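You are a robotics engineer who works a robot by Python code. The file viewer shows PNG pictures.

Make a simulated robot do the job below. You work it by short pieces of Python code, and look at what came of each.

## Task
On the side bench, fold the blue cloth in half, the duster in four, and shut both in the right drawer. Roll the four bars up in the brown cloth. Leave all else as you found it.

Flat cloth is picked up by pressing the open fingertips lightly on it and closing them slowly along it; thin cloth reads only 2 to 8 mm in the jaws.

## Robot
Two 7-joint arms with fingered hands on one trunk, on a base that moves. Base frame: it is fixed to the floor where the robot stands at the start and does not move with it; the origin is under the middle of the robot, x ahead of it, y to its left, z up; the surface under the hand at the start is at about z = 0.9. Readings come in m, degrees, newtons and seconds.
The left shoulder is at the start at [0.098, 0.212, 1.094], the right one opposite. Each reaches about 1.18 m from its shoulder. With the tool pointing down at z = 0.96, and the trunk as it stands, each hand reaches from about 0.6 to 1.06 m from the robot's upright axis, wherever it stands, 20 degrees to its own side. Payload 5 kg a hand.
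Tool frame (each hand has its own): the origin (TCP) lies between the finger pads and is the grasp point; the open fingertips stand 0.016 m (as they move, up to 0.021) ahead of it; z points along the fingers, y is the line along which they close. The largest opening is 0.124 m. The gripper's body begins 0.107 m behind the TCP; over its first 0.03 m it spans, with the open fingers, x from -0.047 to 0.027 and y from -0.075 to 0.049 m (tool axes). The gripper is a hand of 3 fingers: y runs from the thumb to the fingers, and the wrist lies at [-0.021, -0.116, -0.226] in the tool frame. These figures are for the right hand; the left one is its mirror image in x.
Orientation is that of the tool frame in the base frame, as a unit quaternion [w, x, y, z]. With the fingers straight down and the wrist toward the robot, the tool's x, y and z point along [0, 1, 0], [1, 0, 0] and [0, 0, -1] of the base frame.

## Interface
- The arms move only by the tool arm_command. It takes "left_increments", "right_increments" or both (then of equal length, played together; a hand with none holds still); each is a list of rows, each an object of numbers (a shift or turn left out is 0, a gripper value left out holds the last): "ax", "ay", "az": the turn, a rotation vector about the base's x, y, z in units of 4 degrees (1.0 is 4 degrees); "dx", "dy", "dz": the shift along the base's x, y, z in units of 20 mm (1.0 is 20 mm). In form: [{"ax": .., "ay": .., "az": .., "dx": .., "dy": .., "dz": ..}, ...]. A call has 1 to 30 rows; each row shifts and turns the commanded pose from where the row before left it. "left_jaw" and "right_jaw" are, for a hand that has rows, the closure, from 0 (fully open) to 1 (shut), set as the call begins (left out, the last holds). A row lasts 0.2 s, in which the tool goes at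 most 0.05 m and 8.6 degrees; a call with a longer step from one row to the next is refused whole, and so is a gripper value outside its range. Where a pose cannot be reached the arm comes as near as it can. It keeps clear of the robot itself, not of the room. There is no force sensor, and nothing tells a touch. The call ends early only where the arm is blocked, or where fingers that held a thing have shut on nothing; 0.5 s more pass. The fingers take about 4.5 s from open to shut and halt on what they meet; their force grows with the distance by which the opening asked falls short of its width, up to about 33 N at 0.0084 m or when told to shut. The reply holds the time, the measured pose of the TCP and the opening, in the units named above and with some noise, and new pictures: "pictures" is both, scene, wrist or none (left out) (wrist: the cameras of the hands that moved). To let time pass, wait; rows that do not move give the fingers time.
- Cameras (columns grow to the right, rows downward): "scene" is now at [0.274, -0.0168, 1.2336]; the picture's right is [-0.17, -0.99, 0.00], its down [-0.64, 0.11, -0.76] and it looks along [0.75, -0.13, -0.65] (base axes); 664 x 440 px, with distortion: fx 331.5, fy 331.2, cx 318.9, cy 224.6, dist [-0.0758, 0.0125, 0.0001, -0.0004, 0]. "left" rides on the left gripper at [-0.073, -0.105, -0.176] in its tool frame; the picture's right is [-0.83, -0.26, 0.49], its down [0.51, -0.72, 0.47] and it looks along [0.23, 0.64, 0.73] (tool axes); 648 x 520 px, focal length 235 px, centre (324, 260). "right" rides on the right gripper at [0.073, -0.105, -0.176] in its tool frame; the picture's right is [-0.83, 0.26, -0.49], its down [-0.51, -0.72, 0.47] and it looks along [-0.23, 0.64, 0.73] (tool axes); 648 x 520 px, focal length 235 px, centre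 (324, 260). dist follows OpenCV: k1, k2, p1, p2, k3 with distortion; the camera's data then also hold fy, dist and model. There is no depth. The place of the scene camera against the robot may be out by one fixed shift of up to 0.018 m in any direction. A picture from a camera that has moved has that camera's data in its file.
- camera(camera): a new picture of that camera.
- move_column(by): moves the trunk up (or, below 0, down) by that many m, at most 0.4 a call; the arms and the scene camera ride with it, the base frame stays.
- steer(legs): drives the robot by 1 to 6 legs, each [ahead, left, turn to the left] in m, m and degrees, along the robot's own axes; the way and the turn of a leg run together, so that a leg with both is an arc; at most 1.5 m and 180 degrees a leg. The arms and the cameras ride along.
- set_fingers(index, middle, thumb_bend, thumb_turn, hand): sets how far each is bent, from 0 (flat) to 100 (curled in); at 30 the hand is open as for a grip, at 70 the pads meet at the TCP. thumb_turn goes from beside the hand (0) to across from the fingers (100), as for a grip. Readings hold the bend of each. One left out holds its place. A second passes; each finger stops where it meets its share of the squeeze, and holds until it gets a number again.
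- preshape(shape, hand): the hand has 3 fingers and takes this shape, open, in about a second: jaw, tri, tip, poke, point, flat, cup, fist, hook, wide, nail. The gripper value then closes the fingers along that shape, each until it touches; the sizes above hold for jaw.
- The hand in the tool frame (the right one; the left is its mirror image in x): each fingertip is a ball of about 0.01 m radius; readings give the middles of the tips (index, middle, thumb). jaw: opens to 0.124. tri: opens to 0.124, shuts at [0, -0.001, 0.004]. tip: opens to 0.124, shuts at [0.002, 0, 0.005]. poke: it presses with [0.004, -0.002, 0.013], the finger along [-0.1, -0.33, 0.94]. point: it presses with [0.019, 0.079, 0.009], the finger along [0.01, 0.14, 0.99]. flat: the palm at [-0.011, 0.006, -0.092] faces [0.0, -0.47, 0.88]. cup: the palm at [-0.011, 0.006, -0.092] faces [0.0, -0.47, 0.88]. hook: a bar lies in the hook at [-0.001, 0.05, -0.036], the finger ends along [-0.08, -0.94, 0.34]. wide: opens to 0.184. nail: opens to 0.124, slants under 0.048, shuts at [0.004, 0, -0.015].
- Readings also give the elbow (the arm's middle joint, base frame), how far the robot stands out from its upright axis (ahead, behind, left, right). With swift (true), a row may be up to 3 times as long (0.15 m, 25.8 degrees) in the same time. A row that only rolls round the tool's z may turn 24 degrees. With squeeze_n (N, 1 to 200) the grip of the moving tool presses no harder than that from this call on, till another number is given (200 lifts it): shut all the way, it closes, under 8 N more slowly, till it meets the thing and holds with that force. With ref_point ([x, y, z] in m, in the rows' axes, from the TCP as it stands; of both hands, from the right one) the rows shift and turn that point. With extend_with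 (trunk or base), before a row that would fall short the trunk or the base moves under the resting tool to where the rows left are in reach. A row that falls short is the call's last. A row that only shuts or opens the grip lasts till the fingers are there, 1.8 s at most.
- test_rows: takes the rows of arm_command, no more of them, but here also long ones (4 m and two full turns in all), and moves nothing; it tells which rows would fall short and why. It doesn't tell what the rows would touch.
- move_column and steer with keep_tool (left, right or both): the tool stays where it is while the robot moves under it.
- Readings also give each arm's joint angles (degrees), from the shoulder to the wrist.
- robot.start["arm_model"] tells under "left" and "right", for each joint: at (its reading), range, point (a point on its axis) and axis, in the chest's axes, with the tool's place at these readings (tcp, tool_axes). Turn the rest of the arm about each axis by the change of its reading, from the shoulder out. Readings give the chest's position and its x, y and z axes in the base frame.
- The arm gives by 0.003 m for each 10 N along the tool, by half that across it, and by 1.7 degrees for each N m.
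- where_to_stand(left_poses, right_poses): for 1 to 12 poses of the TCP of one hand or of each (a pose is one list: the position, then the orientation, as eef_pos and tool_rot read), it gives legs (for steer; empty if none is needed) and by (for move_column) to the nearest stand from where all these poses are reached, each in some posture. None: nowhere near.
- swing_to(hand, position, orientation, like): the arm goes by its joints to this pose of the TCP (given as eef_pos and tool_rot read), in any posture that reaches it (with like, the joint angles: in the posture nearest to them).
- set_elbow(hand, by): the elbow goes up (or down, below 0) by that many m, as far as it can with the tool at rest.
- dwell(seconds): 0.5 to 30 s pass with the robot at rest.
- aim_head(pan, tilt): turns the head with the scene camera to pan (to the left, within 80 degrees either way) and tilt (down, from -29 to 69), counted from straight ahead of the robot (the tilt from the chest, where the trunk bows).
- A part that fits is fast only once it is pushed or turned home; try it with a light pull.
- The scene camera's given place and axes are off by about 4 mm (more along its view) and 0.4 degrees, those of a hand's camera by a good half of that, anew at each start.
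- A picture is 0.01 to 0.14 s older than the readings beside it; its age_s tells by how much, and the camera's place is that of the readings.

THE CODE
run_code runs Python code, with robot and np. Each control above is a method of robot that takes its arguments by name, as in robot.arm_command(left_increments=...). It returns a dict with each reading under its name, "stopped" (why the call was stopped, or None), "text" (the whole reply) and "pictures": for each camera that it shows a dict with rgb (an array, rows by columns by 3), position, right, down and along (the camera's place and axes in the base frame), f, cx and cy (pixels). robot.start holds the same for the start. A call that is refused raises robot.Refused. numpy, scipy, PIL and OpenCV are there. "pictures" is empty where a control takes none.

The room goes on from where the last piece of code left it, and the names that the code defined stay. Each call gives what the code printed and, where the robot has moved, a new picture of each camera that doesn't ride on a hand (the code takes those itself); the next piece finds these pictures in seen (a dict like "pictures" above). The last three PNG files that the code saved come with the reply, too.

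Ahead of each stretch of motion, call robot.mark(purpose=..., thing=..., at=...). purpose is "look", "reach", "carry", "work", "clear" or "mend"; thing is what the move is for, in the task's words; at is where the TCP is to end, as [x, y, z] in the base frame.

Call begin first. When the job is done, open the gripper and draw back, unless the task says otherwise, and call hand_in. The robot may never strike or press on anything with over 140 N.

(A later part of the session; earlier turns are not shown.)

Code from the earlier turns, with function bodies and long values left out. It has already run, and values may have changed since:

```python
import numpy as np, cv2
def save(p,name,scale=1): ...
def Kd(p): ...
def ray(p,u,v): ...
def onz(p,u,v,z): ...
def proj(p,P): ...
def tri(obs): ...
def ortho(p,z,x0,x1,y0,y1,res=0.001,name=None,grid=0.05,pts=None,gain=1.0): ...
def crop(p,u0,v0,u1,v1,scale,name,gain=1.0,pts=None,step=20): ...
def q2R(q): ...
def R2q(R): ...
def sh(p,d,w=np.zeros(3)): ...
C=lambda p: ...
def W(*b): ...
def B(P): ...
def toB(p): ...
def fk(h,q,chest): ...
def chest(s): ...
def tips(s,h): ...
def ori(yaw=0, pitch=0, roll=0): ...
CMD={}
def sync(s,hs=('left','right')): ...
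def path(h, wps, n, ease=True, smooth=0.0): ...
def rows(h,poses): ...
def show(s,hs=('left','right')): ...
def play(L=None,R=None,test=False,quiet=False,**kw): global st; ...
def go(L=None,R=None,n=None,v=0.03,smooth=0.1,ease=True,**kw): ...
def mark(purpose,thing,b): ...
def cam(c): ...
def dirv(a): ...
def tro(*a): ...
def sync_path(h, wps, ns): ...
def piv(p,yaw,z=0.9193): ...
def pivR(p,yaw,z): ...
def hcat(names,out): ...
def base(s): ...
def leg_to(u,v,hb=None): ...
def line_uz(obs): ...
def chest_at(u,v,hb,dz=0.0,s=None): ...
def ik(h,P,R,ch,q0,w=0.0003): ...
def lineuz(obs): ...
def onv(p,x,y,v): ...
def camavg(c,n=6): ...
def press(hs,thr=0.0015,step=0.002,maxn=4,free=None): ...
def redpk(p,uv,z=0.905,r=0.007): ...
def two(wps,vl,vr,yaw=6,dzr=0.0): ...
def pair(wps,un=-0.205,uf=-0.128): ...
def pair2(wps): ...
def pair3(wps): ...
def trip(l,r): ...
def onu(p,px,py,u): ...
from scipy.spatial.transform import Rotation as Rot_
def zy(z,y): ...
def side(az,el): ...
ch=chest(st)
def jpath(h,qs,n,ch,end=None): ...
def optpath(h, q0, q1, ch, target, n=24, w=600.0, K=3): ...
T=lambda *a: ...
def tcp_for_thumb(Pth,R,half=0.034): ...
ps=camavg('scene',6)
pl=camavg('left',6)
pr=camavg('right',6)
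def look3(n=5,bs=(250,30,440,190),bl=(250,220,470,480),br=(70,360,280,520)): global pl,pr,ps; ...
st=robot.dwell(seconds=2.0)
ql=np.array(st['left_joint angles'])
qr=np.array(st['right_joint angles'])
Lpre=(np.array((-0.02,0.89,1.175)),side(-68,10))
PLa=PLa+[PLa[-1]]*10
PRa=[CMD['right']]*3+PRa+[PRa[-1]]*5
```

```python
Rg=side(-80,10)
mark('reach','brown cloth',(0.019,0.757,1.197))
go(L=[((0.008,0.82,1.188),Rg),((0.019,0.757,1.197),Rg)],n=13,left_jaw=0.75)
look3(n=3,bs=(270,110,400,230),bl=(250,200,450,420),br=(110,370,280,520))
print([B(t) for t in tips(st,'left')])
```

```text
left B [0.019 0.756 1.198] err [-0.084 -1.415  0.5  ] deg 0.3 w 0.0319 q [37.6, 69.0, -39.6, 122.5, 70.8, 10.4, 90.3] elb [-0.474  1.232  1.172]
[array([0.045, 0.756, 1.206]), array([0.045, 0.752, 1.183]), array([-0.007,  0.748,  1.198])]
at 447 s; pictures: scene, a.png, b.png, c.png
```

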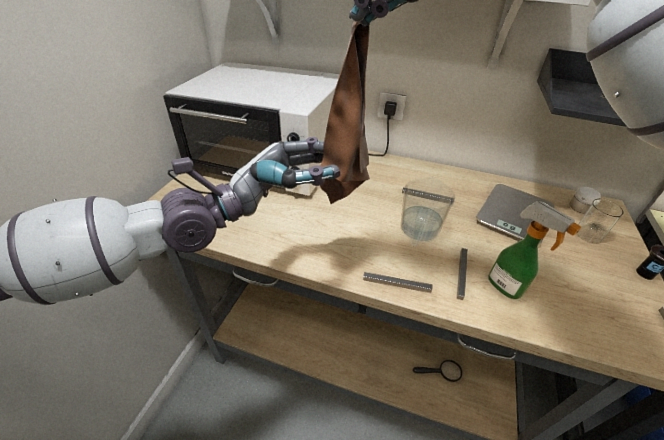

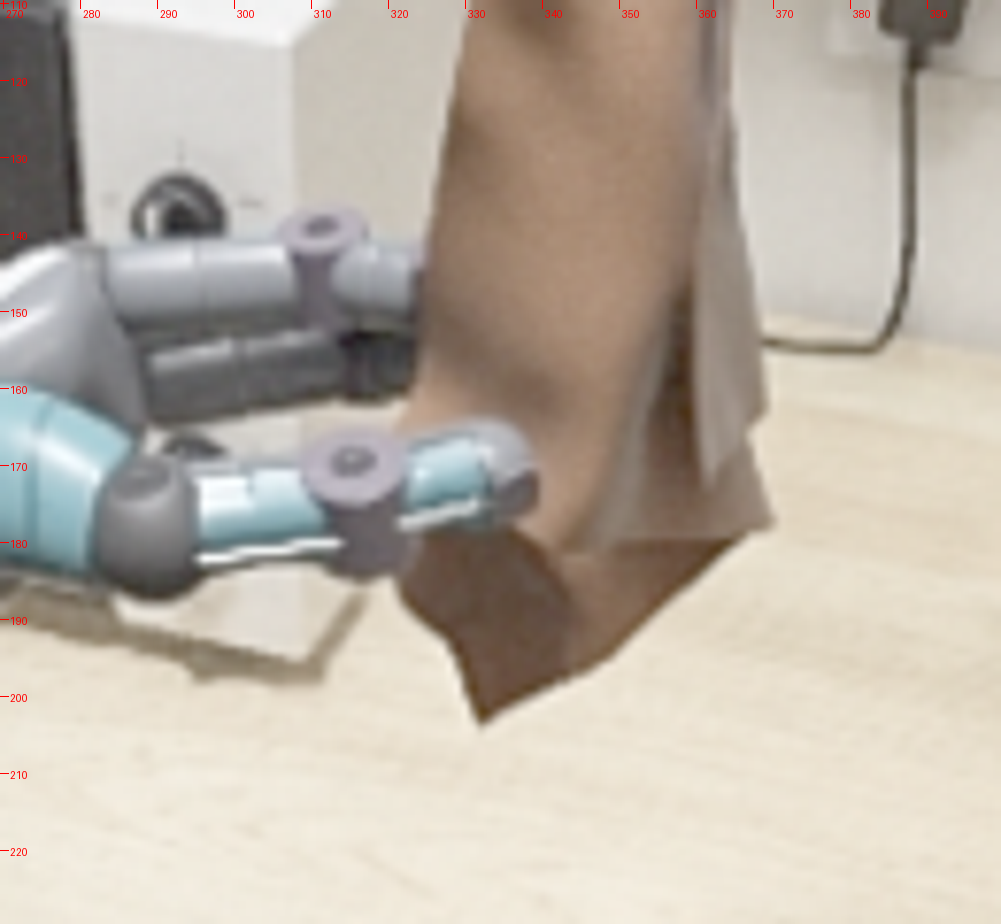

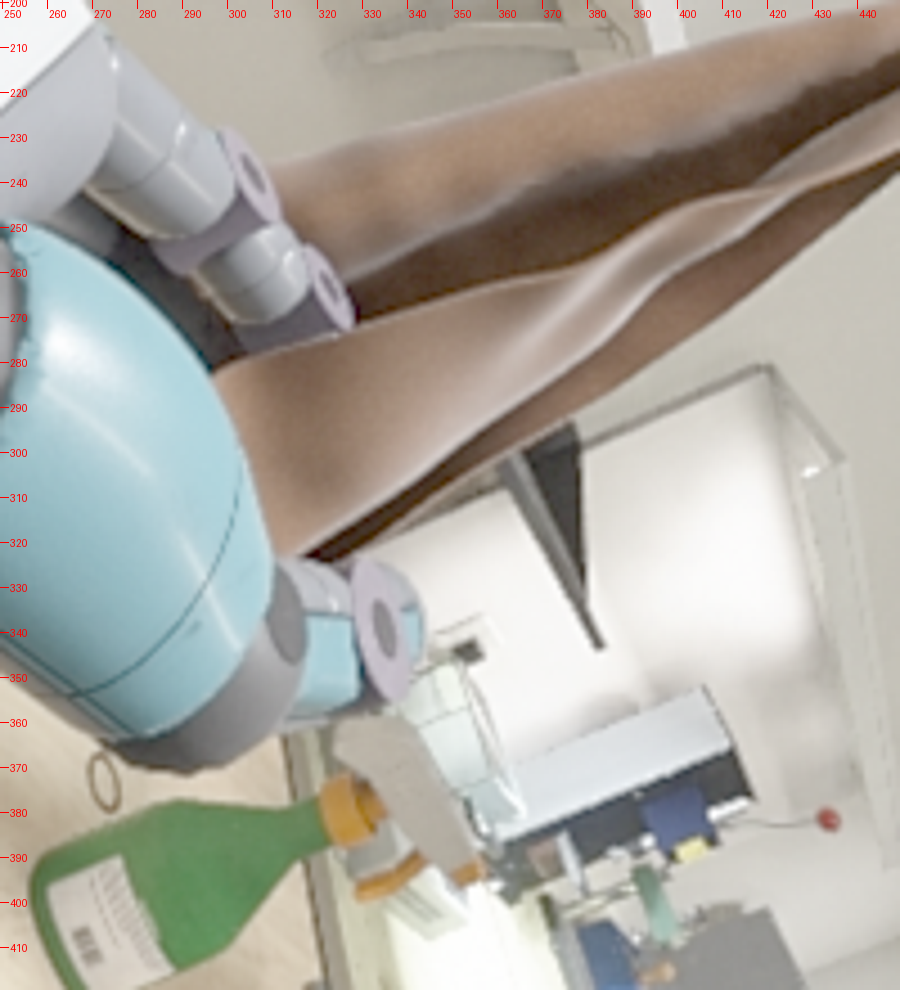

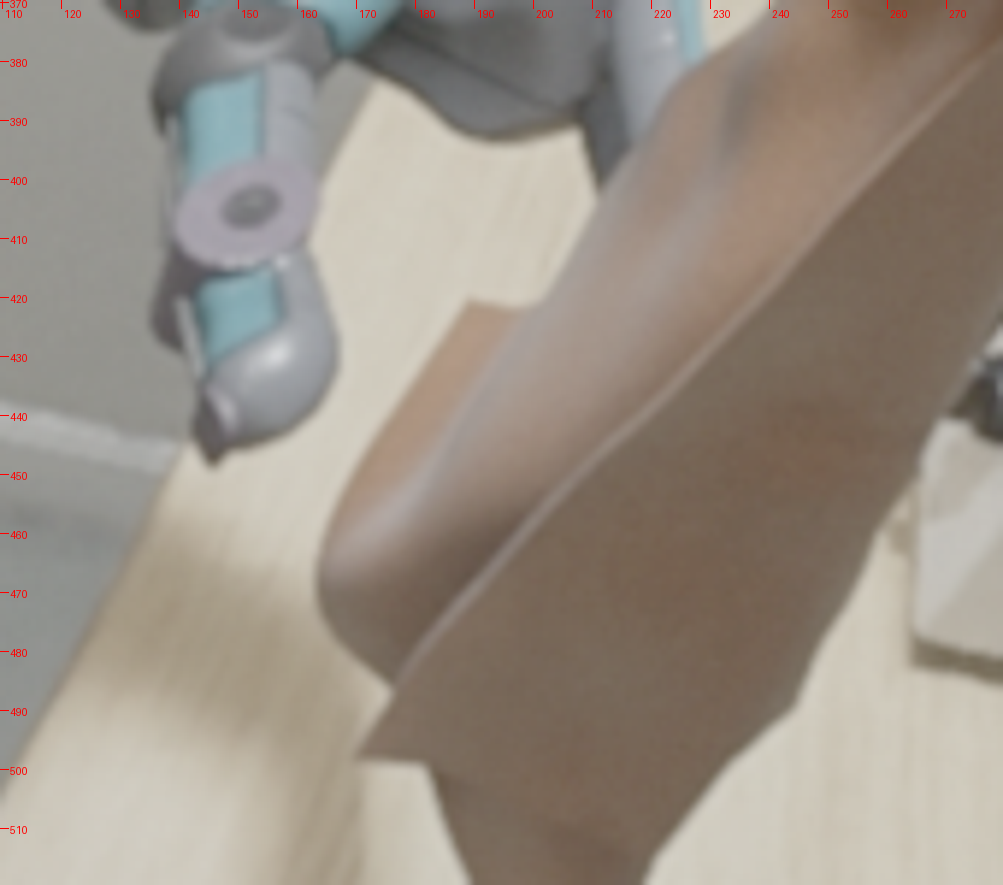

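```python
mark('work','brown cloth',(0.019,0.757,1.197))
play(L=[CMD['left']]*7,left_jaw=1.0)
look3(n=3,bs=(270,110,400,230),bl=(250,200,450,420),br=(110,370,280,520))
```

```text
left B [0.019 0.756 1.198] err [-0.38  -1.465  0.6  ] deg 0.2 w 0.0 q [37.5, 68.9, -39.5, 122.6, 70.9, 10.3, 90.2] elb [-0.474  1.232  1.171]
at 450 s; pictures: scene, a.png, b.png, c.png
```

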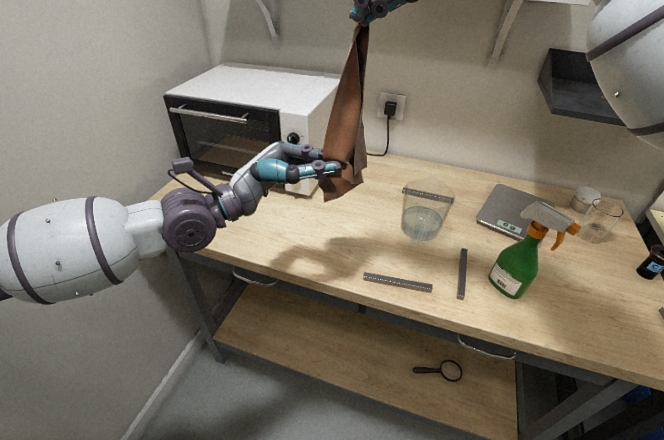

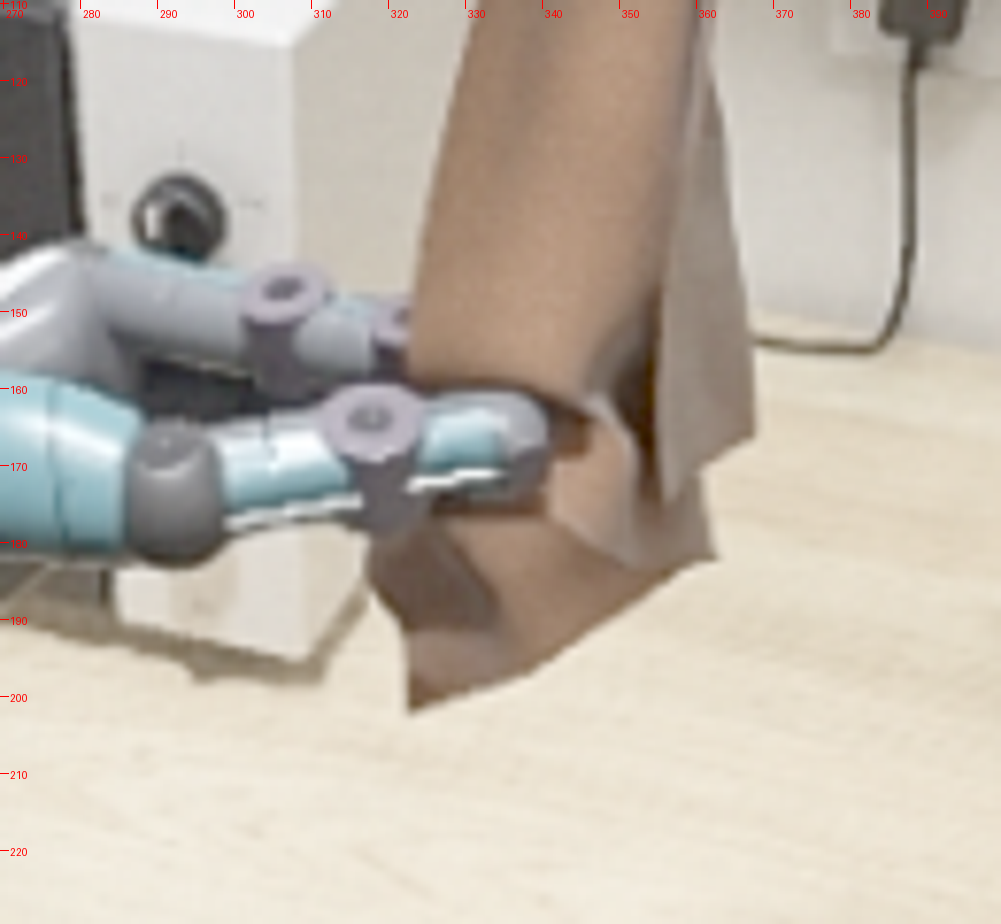

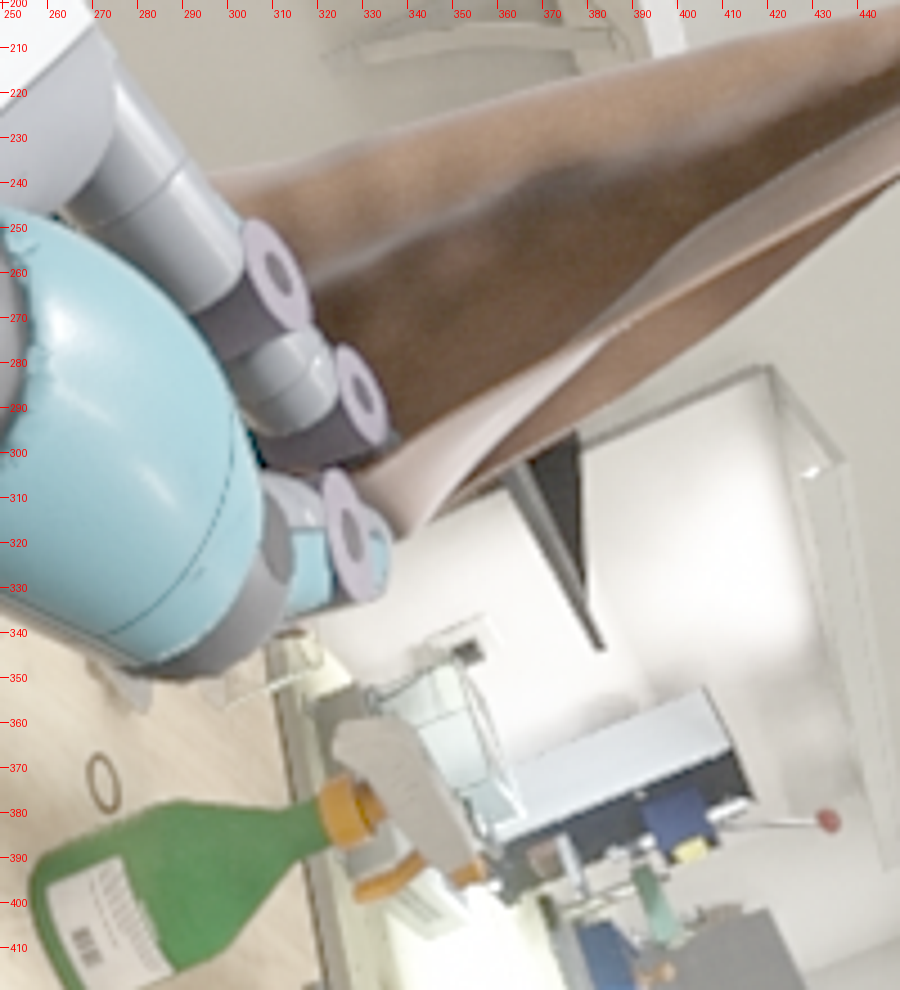

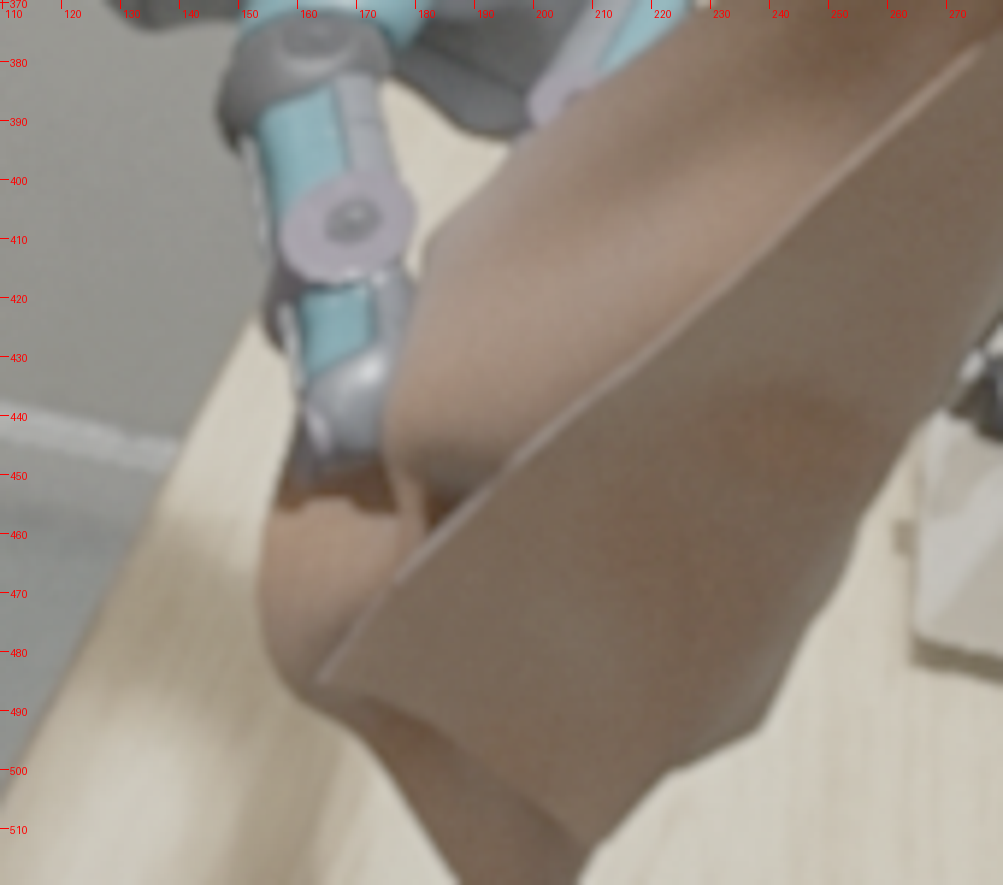

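```python
show(st)
print('oven top corner',onv(ps,305.5,115,0.905),'front-left of panel',onu(ps,278,110,0.262))
wl=[((0.10,0.915,1.24),ori(0,20,-28))]; wr=[((0.10,0.715,1.24),ori(5,22,22))]
PLa=path('left',wl,20); PRa=path('right',wr,20)
print([round(float(np.linalg.norm(a[0]-b[0])),3) for a,b in zip(PLa,PRa)])
play(L=PLa,R=PRa,test=True)
q=np.array(st['right_joint angles'])
for p,R in PRa[3::4]:
    q,e,pts=ik('right',B(p),R,ch,q); print('R',np.round(q),round(e,4),pts[3],pts[5])
q=np.array(st['left_joint angles'])
for p,R in PLa[3::4]:
    q,e,pts=ik('left',B(p),R,ch,q); print('L',np.round(q),round(e,4),pts[3],pts[5])
```

```text
left B [0.019 0.756 1.198] err [-0.38  -1.465  0.6  ] deg 0.2 w 0.0 q [37.5, 68.9, -39.5, 122.6, 70.9, 10.3, 90.2] elb [-0.474  1.232  1.171]
right B [0.06  0.738 1.41 ] err [ 0.166 -1.691  0.3  ] deg 0.2 w 0.0 q [89.9, 21.9, -44.1, 96.3, 100.0, -59.5, -18.7] elb [-0.123  0.217  1.243]
oven top corner [0.265 0.905 1.151] front-left of panel [0.262 0.975 1.154]
[0.212, 0.205, 0.198, 0.19, 0.182, 0.174, 0.167, 0.161, 0.156, 0.153, 0.153, 0.155, 0.158, 0.163, 0.169, 0.176, 0.183, 0.189, 0.195, 0.2]
left hand would fall short: row 13, 14, 15, 16, 17, 18, 20 (row 13: joint 3, 7 at its end (1 is at the shoulder); short by 0.011 m and 5.0 degrees; another posture of the arm reaches the last pose; with extend_with the robot looks for a place from which the rows are in reach)
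left fingertips at the last pose, as now bent (base frame): [[0.692, 0.437, 1.241], [0.703, 0.452, 1.232], [0.686, 0.448, 1.232]]
right fingertips at the last pose, as now bent (base frame): [[0.666, 0.258, 1.24], [0.667, 0.233, 1.231], [0.659, 0.247, 1.235]]
R [ 88.  25. -46. 102.  89. -55.  -5.] 0.0 [-0.134  0.196  1.229] [0.035 0.509 1.494]
R [ 84.  26. -47. 109.  68. -55.  19.] 0.0 [-0.147  0.188  1.198] [-0.005  0.517  1.459]
R [ 79.  24. -46. 115.  46. -65.  42.] 0.0 [-0.155  0.203  1.16 ] [-0.042  0.54   1.424]
R [ 76.  21. -48. 117.  32. -76.  57.] 0.0 [-0.158  0.227  1.135] [-0.064  0.571  1.398]
R [ 75.  18. -49. 117.  24. -84.  65.] 0.0 [-0.158  0.246  1.123] [-0.073  0.595  1.383]
L [ 47.  75. -47. 122.  63.   7.  95.] 0.0001 [-0.472  1.249  1.226] [-0.122  0.982  1.176]
L [ 39.  74. -28. 120.  99. -12.  50.] 0.0003 [-0.483  1.248  1.214] [-0.107  1.015  1.236]
L [ 47.  75. -29. 118.  87. -26.  51.] 0.0 [-0.474  1.253  1.24 ] [-0.092  1.037  1.301]
L [ 54.  75. -30. 116.  78. -38.  46.] 0.0 [-0.458  1.251  1.248] [-0.081  1.042  1.351]
L [ 59.  73. -31. 115.  73. -45.  42.] 0.0 [-0.444  1.247  1.25 ] [-0.074  1.04   1.378]
at 452 s; pictures: scene
```

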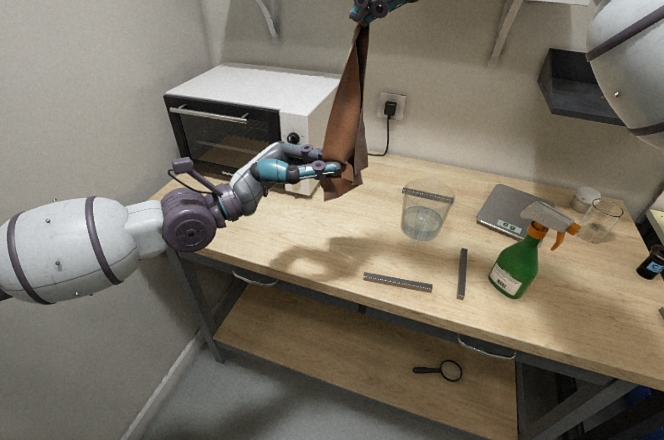

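```python
ql=np.array(st['left_joint angles'])
qg,e,pts=ik('left',np.array(wl[0][0]),wl[0][1],ch,np.array([59,73,-31,115,73,-45,42.]));print(qg,e)
p0=B(CMD['left'][0]);p1=np.array(wl[0][0])
PLa,qs=optpath('left',ql,qg,ch,lambda t:p0+(p1-p0)*t,w=800,n=22)
def fixends(h,P,end):
    # blend out the small model offsets at both ends
    pts,R0=fk(h,np.array(st[h+'_joint angles']),ch)
    d0=CMD[h][0]-pts[-1]; d1=W(*end[0])-P[-1][0]; n=len(P)
    out=[(p+d0*(1-(k+1)/n)+d1*(k+1)/n,R) for k,(p,R) in enumerate(P)]; out[-1]=(W(*end[0]),end[1]); return out
PLa=fixends('left',PLa,wl[0]); PRa=path('right',wr,22)
print([round(float(np.linalg.norm(a[0]-b[0])),3) for a,b in zip(PLa,PRa)])
print(max(np.degrees((a[1]*b[1].inv()).magnitude()) for a,b in zip(PLa[1:],PLa[:-1])))
for (p,R),q in list(zip(PLa,qs))[1::3]: print(B(p),np.round(q))
play(L=PLa,R=PRa,test=True)
```

```text
[ 58.972  73.393 -31.025 115.094  73.097 -45.421  42.13 ] 3.3712966310463096e-07
[0.213, 0.207, 0.201, 0.194, 0.187, 0.18, 0.173, 0.167, 0.162, 0.157, 0.155, 0.154, 0.155, 0.157, 0.161, 0.167, 0.172, 0.178, 0.185, 0.19, 0.196, 0.2]
4.576244310017765
[0.024 0.766 1.199] [ 38.  71. -39. 123.  71.   7.  87.]
[0.034 0.786 1.203] [ 41.  74. -37. 123.  72.   1.  82.]
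[0.047 0.811 1.21 ] [ 44.  76. -36. 122.  72.  -8.  74.]
[0.06  0.837 1.217] [ 48.  77. -34. 121.  72. -18.  66.]
[0.073 0.863 1.225] [ 51.  77. -33. 120.  73. -27.  58.]
[0.086 0.887 1.232] [ 55.  76. -32. 118.  73. -36.  51.]
[0.096 0.906 1.237] [ 58.  74. -31. 116.  73. -42.  45.]
every row is in reach
left fingertips at the last pose, as now bent (base frame): [[0.692, 0.436, 1.241], [0.703, 0.451, 1.232], [0.687, 0.448, 1.232]]
right fingertips at the last pose, as now bent (base frame): [[0.666, 0.258, 1.24], [0.667, 0.233, 1.231], [0.659, 0.247, 1.234]]
at 452 s; pictures: scene
```

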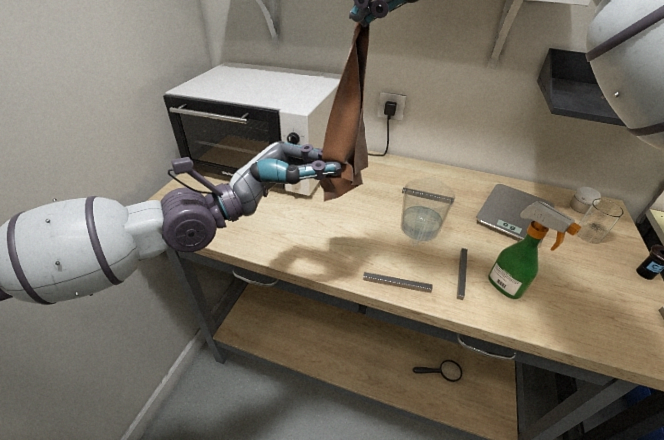

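```python
mark('carry','brown cloth',wr[0][0])
play(L=PLa,R=PRa)
ps=camavg('scene',3); pl=camavg('left',3); pr=camavg('right',3)
crop(ps,200,40,460,300,4,'a.png',1.6,step=20); save(pl,'b.png',1.5); save(pr,'c.png',1.5)
```

```text
left B [0.1   0.913 1.24 ] err [-0.03  -2.132  0.1  ] deg 0.2 w 0.0 q [69.1, 76.6, -43.5, 115.4, 73.6, -41.4, 44.7] elb [-0.448  1.254  1.281]
right B [0.1   0.714 1.24 ] err [ 0.446 -1.432 -0.4  ] deg 0.1 w 0.0 q [79.5, 22.1, -54.9, 116.7, 26.8, -81.5, 70.5] elb [-0.149  0.219  1.159]
at 457 s; pictures: scene, a.png, b.png, c.png
```

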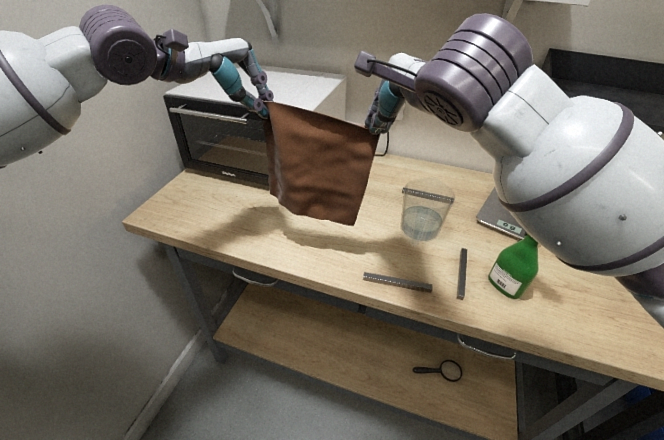

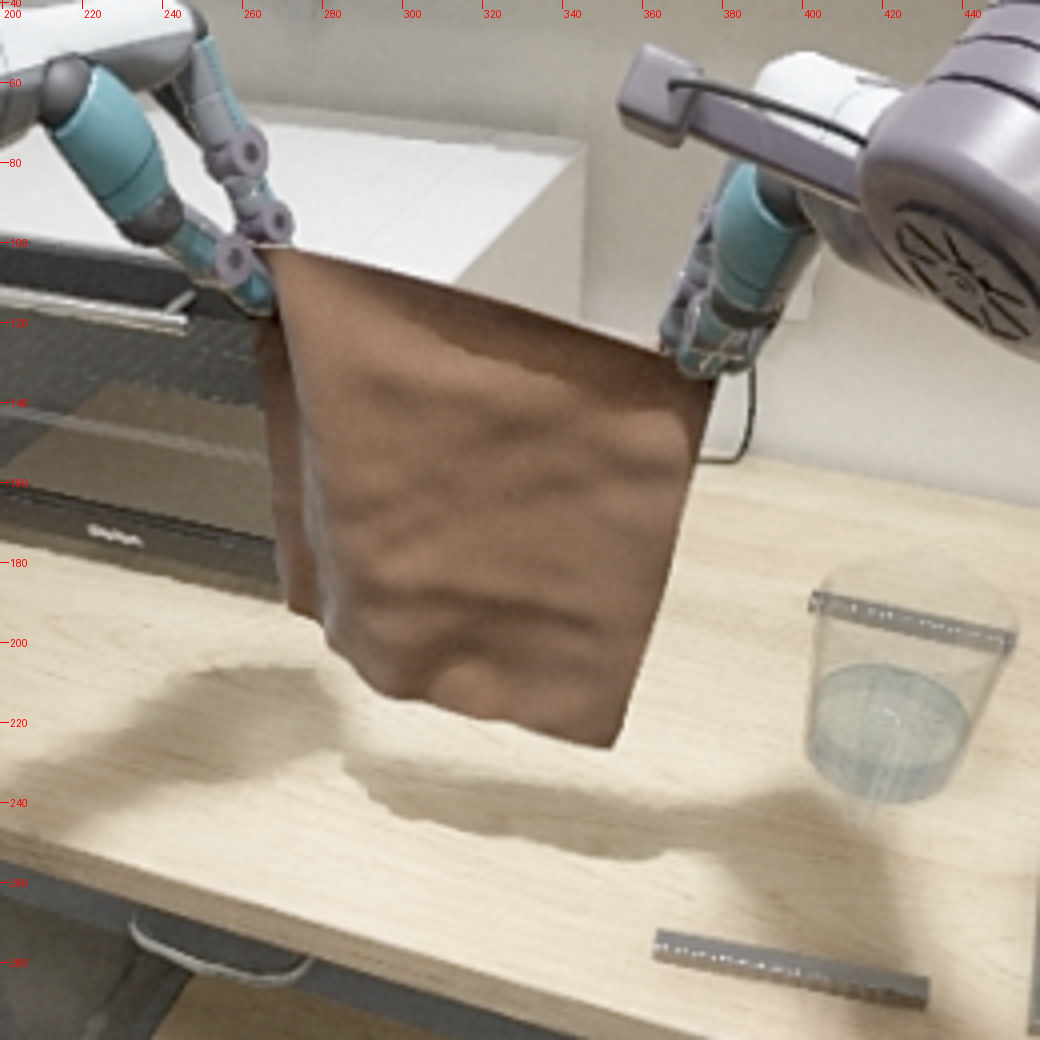

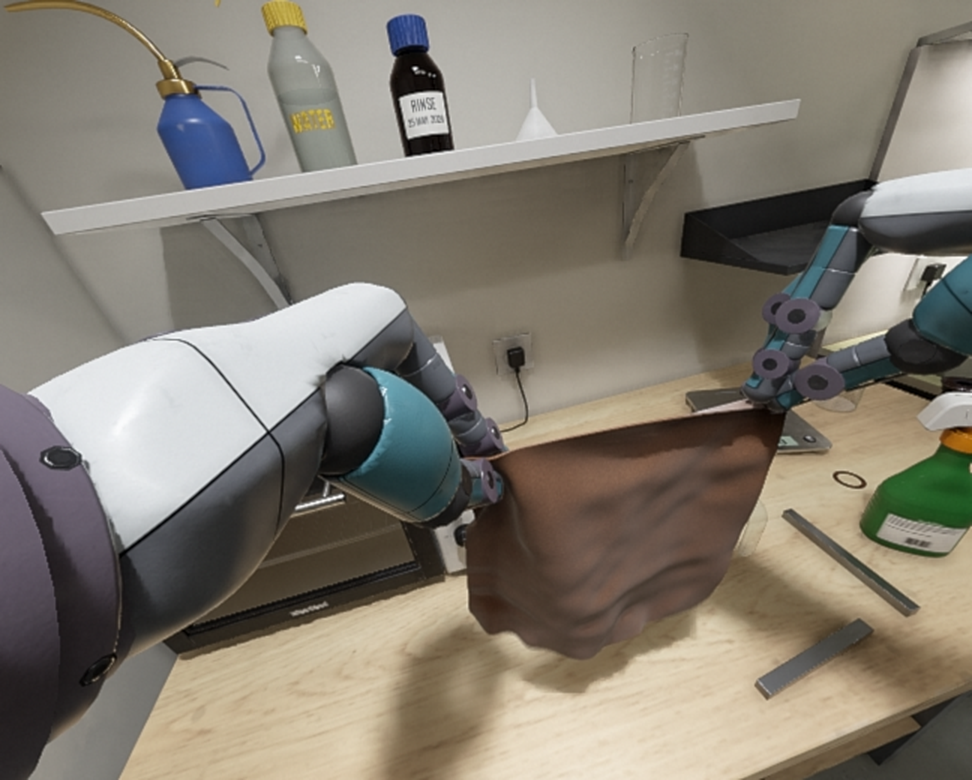

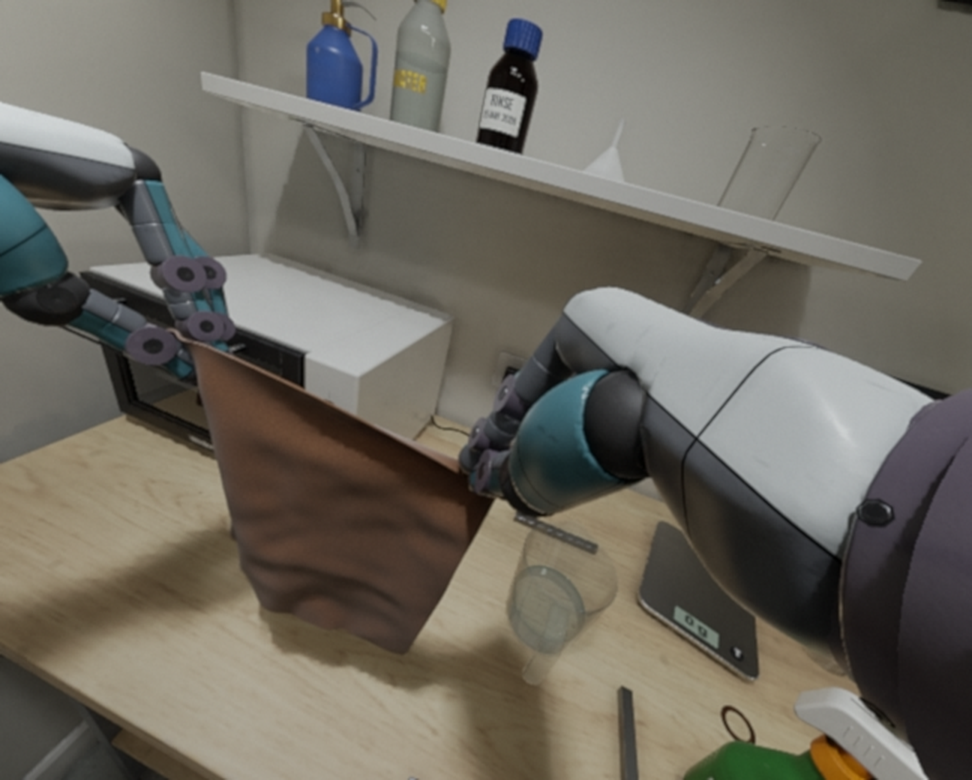

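```python
print('bottom right',T((ps,352.5,226),(pr,270,435)),T((ps,352.5,226),(pl,470,400)))
print('bottom left',T((ps,272,191),(pl,313,405)),T((ps,272,191),(pr,154,354)))
print('bend',T((ps,296,213),(pl,385,439)),T((ps,296,213),(pr,175,404)))
print('hem left',T((ps,266,100.5),(pl,335,304),(pr,128,228)))
print('hem mid',T((ps,318,112),(pr,205,268)))
print('right edge top',T((ps,379,135),(pr,328,334),(pl,523,277)))
crop(pl,290,240,560,460,3.7,'a.png',1.8,step=20)
crop(pr,90,200,360,450,3.7,'b.png',2.2,step=20)
```

```text
bottom right (array([0.104, 0.734, 0.987]), [0.0018, 0.0018]) (array([0.088, 0.726, 1.006]), [0.0038, 0.0038])
bottom left (array([0.16 , 0.952, 0.991]), [0.0046, 0.0046]) (array([0.113, 0.935, 1.029]), [0.0057, 0.0057])
bend (array([0.085, 0.86 , 1.001]), [0.0018, 0.0018]) (array([0.076, 0.861, 1.013]), [0.0067, 0.0067])
hem left (array([0.082, 0.904, 1.257]), [0.0033, 0.0003, 0.0031])
hem mid (array([0.06 , 0.801, 1.263]), [0.0073, 0.0073])
right edge top (array([0.093, 0.701, 1.219]), [0.0028, 0.0033, 0.0009])
at 457 s; pictures: a.png, b.png
```

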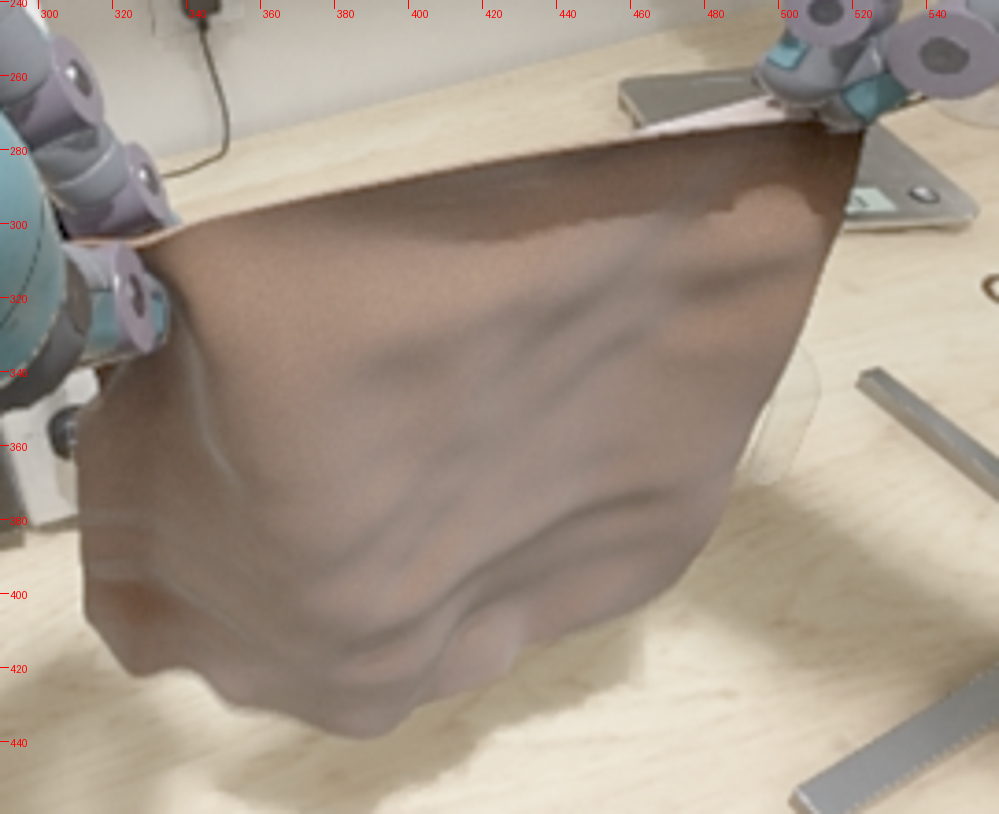

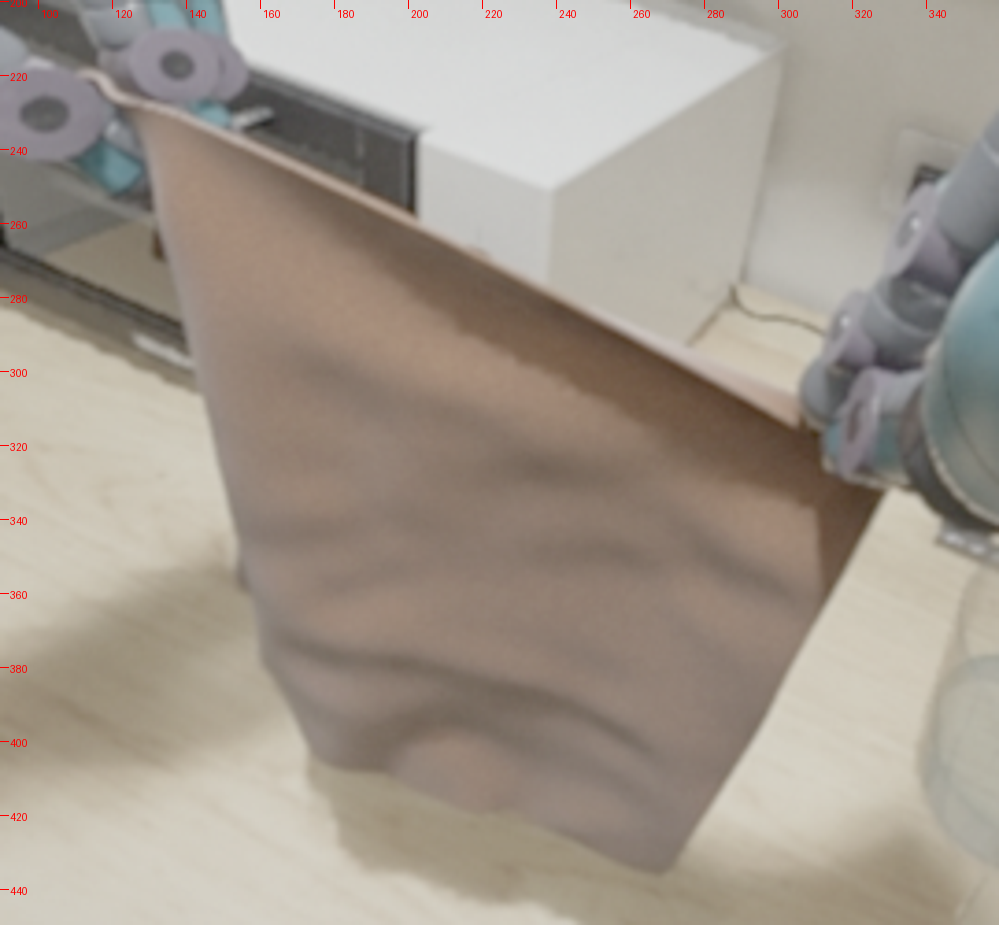

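```python
def segd(P,a,b):
    P,a,b=map(np.array,(P,a,b));t=np.clip((P-a)@(b-a)/((b-a)@(b-a)),0,1);return np.linalg.norm(P-a-t*(b-a))
BOT=[(0.092,0.334,1.109),(0.11,0.36,1.135),(0.14,0.40,1.13),(0.11,0.37,1.0)]
def chk(h,poses,q=None,every=3):
    q=np.array(st[h+'_joint angles']) if q is None else q
    for k,(p,R) in enumerate(poses):
        q,e,pts=ik(h,B(p),R,chest(st),q)
        if k%every==every-1 or k==len(poses)-1:
            d=min(min(segd(P,pts[3],pts[5]),segd(P,pts[5],pts[7])) for P in BOT)
            print(h[0],B(p),np.round(q),round(e,4),'elb',pts[3],'wr',pts[5],'bottle %.3f'%d)
    return q
wrA=[((0.235,0.695,1.195),ori(12,15,22))]; wlA=[((0.235,0.897,1.178),ori(0,22,-26))]
PRa=path('right',wrA,12); PLa=path('left',wlA,12)
chk('right',PRa); chk('left',PLa)
```

```text
r [0.127 0.711 1.231] [ 80.  22. -54. 113.  29. -78.  68.] 0.0 elb [-0.149  0.218  1.16 ] wr [-0.04   0.588  1.379] bottle 0.239
r [0.167 0.705 1.218] [ 80.  22. -54. 106.  34. -72.  62.] 0.0 elb [-0.147  0.218  1.164] wr [0.011 0.576 1.372] bottle 0.223
r [0.208 0.699 1.204] [ 81.  21. -54.  98.  39. -68.  56.] 0.0 elb [-0.142  0.224  1.171] wr [0.062 0.566 1.364] bottle 0.203
r [0.235 0.695 1.195] [ 82.  21. -54.  92.  43. -65.  51.] 0.0 elb [-0.138  0.231  1.176] wr [0.096 0.559 1.359] bottle 0.189
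l [0.127 0.911 1.228] [ 70.  73. -44. 112.  72. -42.  43.] 0.0 elb [-0.425  1.245  1.265] wr [-0.048  1.035  1.365] bottle 0.521
l [0.167 0.906 1.209] [ 70.  68. -46. 107.  69. -42.  41.] 0.0 elb [-0.391  1.228  1.244] wr [-0.009  1.027  1.346] bottle 0.513
l [0.208 0.901 1.19 ] [ 72.  63. -47. 101.  68. -41.  38.] 0.0 elb [-0.358  1.209  1.226] wr [0.03  1.02  1.327] bottle 0.509
l [0.235 0.897 1.178] [ 72.  60. -48.  97.  67. -41.  36.] 0.0 elb [-0.338  1.195  1.216] wr [0.055 1.015 1.314] bottle 0.508
at 457 s; pictures: none, as the robot has not moved
```

```python
wrA=[((0.235,0.698,1.188),ori(12,18,22))]; wlA=[((0.235,0.900,1.172),ori(0,22,-26))]
mark('carry','brown cloth',wrA[0][0])
go(L=wlA,R=wrA,n=14)
ps=camavg('scene',3); pl=camavg('left',3); pr=camavg('right',3)
crop(ps,240,80,440,280,5,'a.png',1.6,step=20); save(pl,'b.png',1.5); save(pr,'c.png',1.5)
```

```text
left B [0.235 0.898 1.171] err [-0.158 -2.095 -0.6  ] deg 0.2 w 0.0 q [71.4, 59.7, -47.9, 96.9, 66.1, -40.0, 36.4] elb [-0.339  1.194  1.214]
right B [0.235 0.697 1.188] err [-0.452 -1.451  0.1  ] deg 0.3 w 0.0 q [80.4, 21.4, -54.5, 93.7, 39.6, -62.1, 52.9] elb [-0.144  0.225  1.168]
at 461 s; pictures: scene, a.png, b.png, c.png
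```

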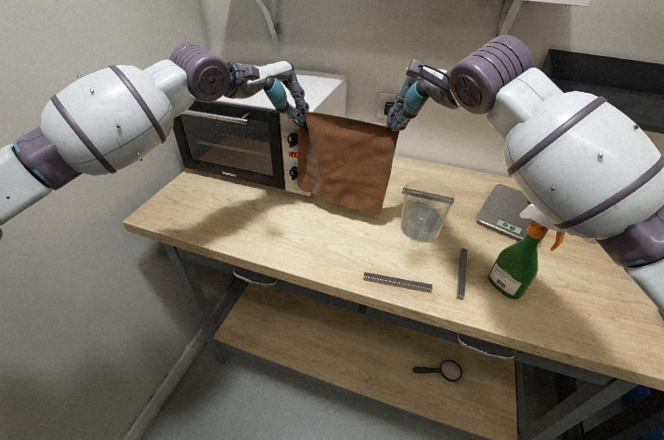

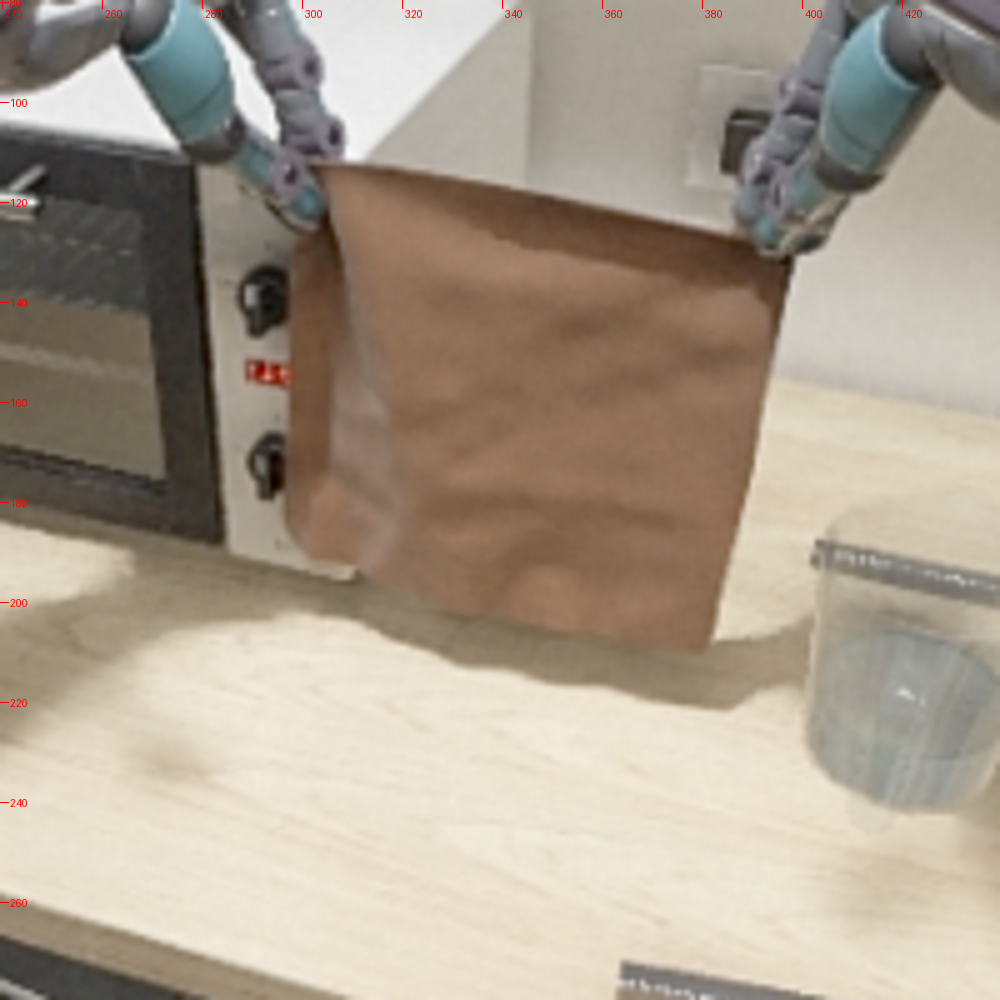

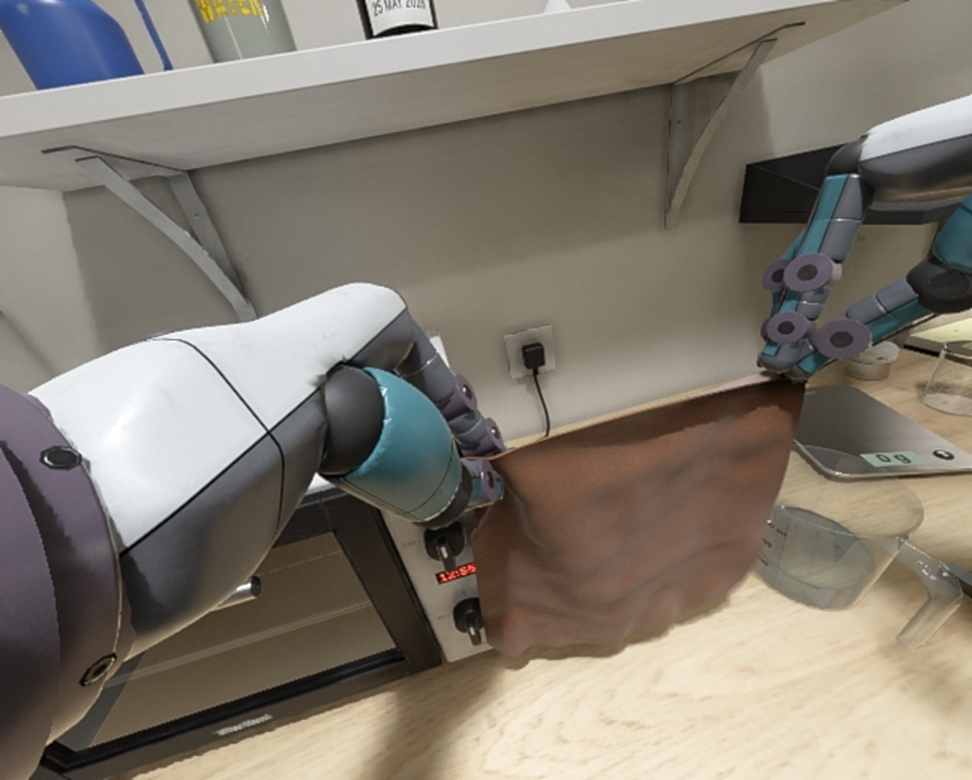

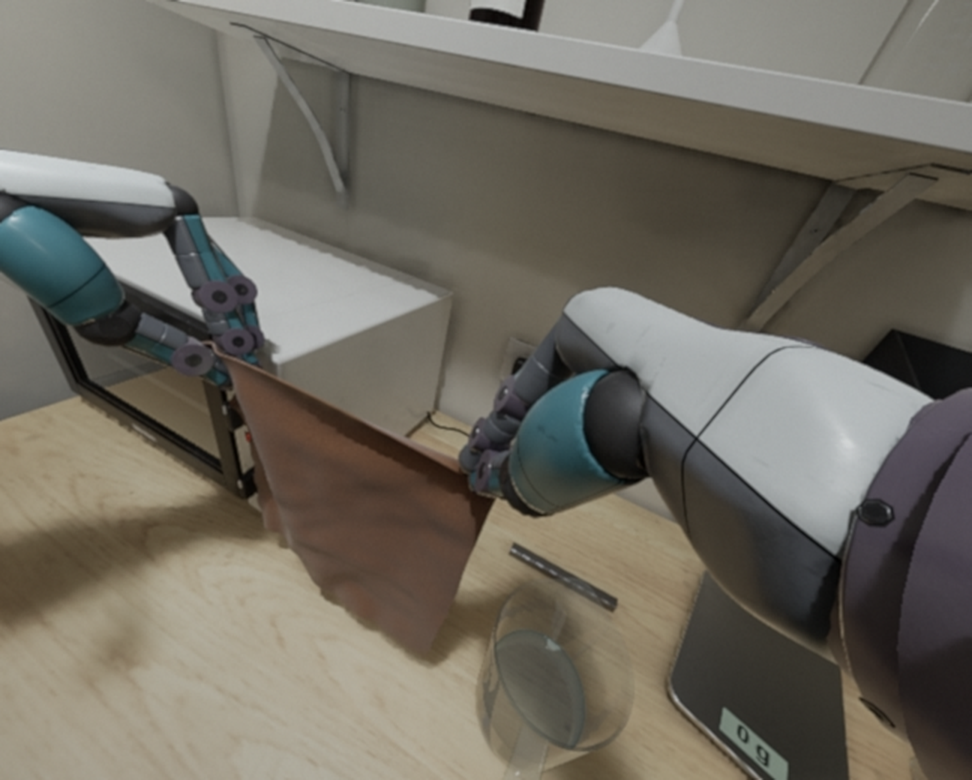

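```python
wlB=[((0.228,0.900,1.143),ori(0,24,-26)),((0.19,0.902,1.118),ori(0,30,-26)),((0.09,0.906,1.025),ori(0,42,-26)),((-0.002,0.908,0.938),ori(0,52,-26)),((-0.012,0.908,0.922),ori(0,54,-26))]
wrB=[((0.228,0.698,1.158),ori(12,20,22)),((0.188,0.700,1.131),ori(10,28,22)),((0.083,0.704,1.033),ori(8,42,22)),((-0.014,0.706,0.939),ori(5,52,22)),((-0.026,0.706,0.920),ori(5,54,22))]
def interp_wps(h,wps,ts,n):
    from scipy.spatial.transform import Slerp
    P=np.array([CMD[h][0]]+[W(*w[0]) for w in wps]); S=Slerp(ts,Rot_.concatenate([CMD[h][1]]+[w[1] for w in wps]))
    out=[]
    for k in range(1,n+1):
        t=k/n*ts[-1]; out.append((np.array([np.interp(t,ts,P[:,i]) for i in range(3)]),S(t)))
    return out
ts=[0,3,7,16,25,28]
PLb=interp_wps('left',wlB,ts,28); PRb=interp_wps('right',wrB,ts,28)
chk('right',PRb,every=5); chk('left',PLb,every=5)
play(L=PLb,R=PRb,test=True)
```

```text
r [0.208 0.699 1.144] [ 74.  23. -55. 101.  28. -58.  58.] 0.0 elb [-0.173  0.209  1.121] wr [0.044 0.561 1.281] bottle 0.184
r [0.153 0.701 1.098] [ 63.  25. -56. 110.   9. -55.  65.] 0.0 elb [-0.225  0.195  1.055] wr [-0.033  0.565  1.205] bottle 0.221
r [0.095 0.704 1.044] [ 50.  26. -56. 116. -11. -51.  70.] 0.0 elb [-0.295  0.19   0.99 ] wr [-0.107  0.569  1.122] bottle 0.281
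r [0.04  0.705 0.991] [ 38.  25. -56. 118. -30. -46.  75.] 0.0 elb [-0.373  0.195  0.939] wr [-0.172  0.575  1.046] bottle 0.323
r [-0.014  0.706  0.939] [ 27.  24. -55. 117. -52. -40.  84.] 0.0 elb [-0.459  0.206  0.904] wr [-0.234  0.582  0.972] bottle 0.358
r [-0.026  0.706  0.92 ] [ 24.  23. -54. 115. -61. -37.  89.] 0.0 elb [-0.482  0.21   0.897] wr [-0.247  0.582  0.944] bottle 0.367
l [0.209 0.901 1.131] [ 63.  63. -47. 102.  59. -30.  41.] 0.0 elb [-0.379  1.21   1.2  ] wr [0.018 1.019 1.25 ] bottle 0.506
l [0.157 0.903 1.087] [ 46.  66. -37. 109.  40. -20.  53.] 0.0 elb [-0.441  1.224  1.174] wr [-0.048  1.021  1.183] bottle 0.505
l [0.101 0.906 1.035] [ 21.  62. -18. 114.  23. -13.  57.] 0.0 elb [-0.515  1.21   1.11 ] wr [-0.113  1.024  1.107] bottle 0.516
l [0.049 0.907 0.986] [  5.  54.  -6. 115.  14.  -5.  54.] 0.0 elb [-0.587  1.176  1.052] wr [-0.171  1.025  1.036] bottle 0.535
l [-0.002  0.908  0.938] [ -5.  46.  -1. 114.   9.   6.  48.] 0.0 elb [-0.652  1.135  1.015] wr [-0.226  1.026  0.966] bottle 0.553
l [-0.012  0.908  0.922] [ -6.  43.  -1. 113.   8.  10.  47.] 0.0 elb [-0.665  1.121  1.004] wr [-0.237  1.026  0.942] bottle 0.557
every row is in reach
left fingertips at the last pose, as now bent (base frame): [[0.581, 0.448, 0.922], [0.595, 0.463, 0.919], [0.582, 0.46, 0.91]]
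right fingertips at the last pose, as now bent (base frame): [[0.54, 0.271, 0.922], [0.545, 0.245, 0.916], [0.536, 0.259, 0.914]]
at 462 s; pictures: scene
```

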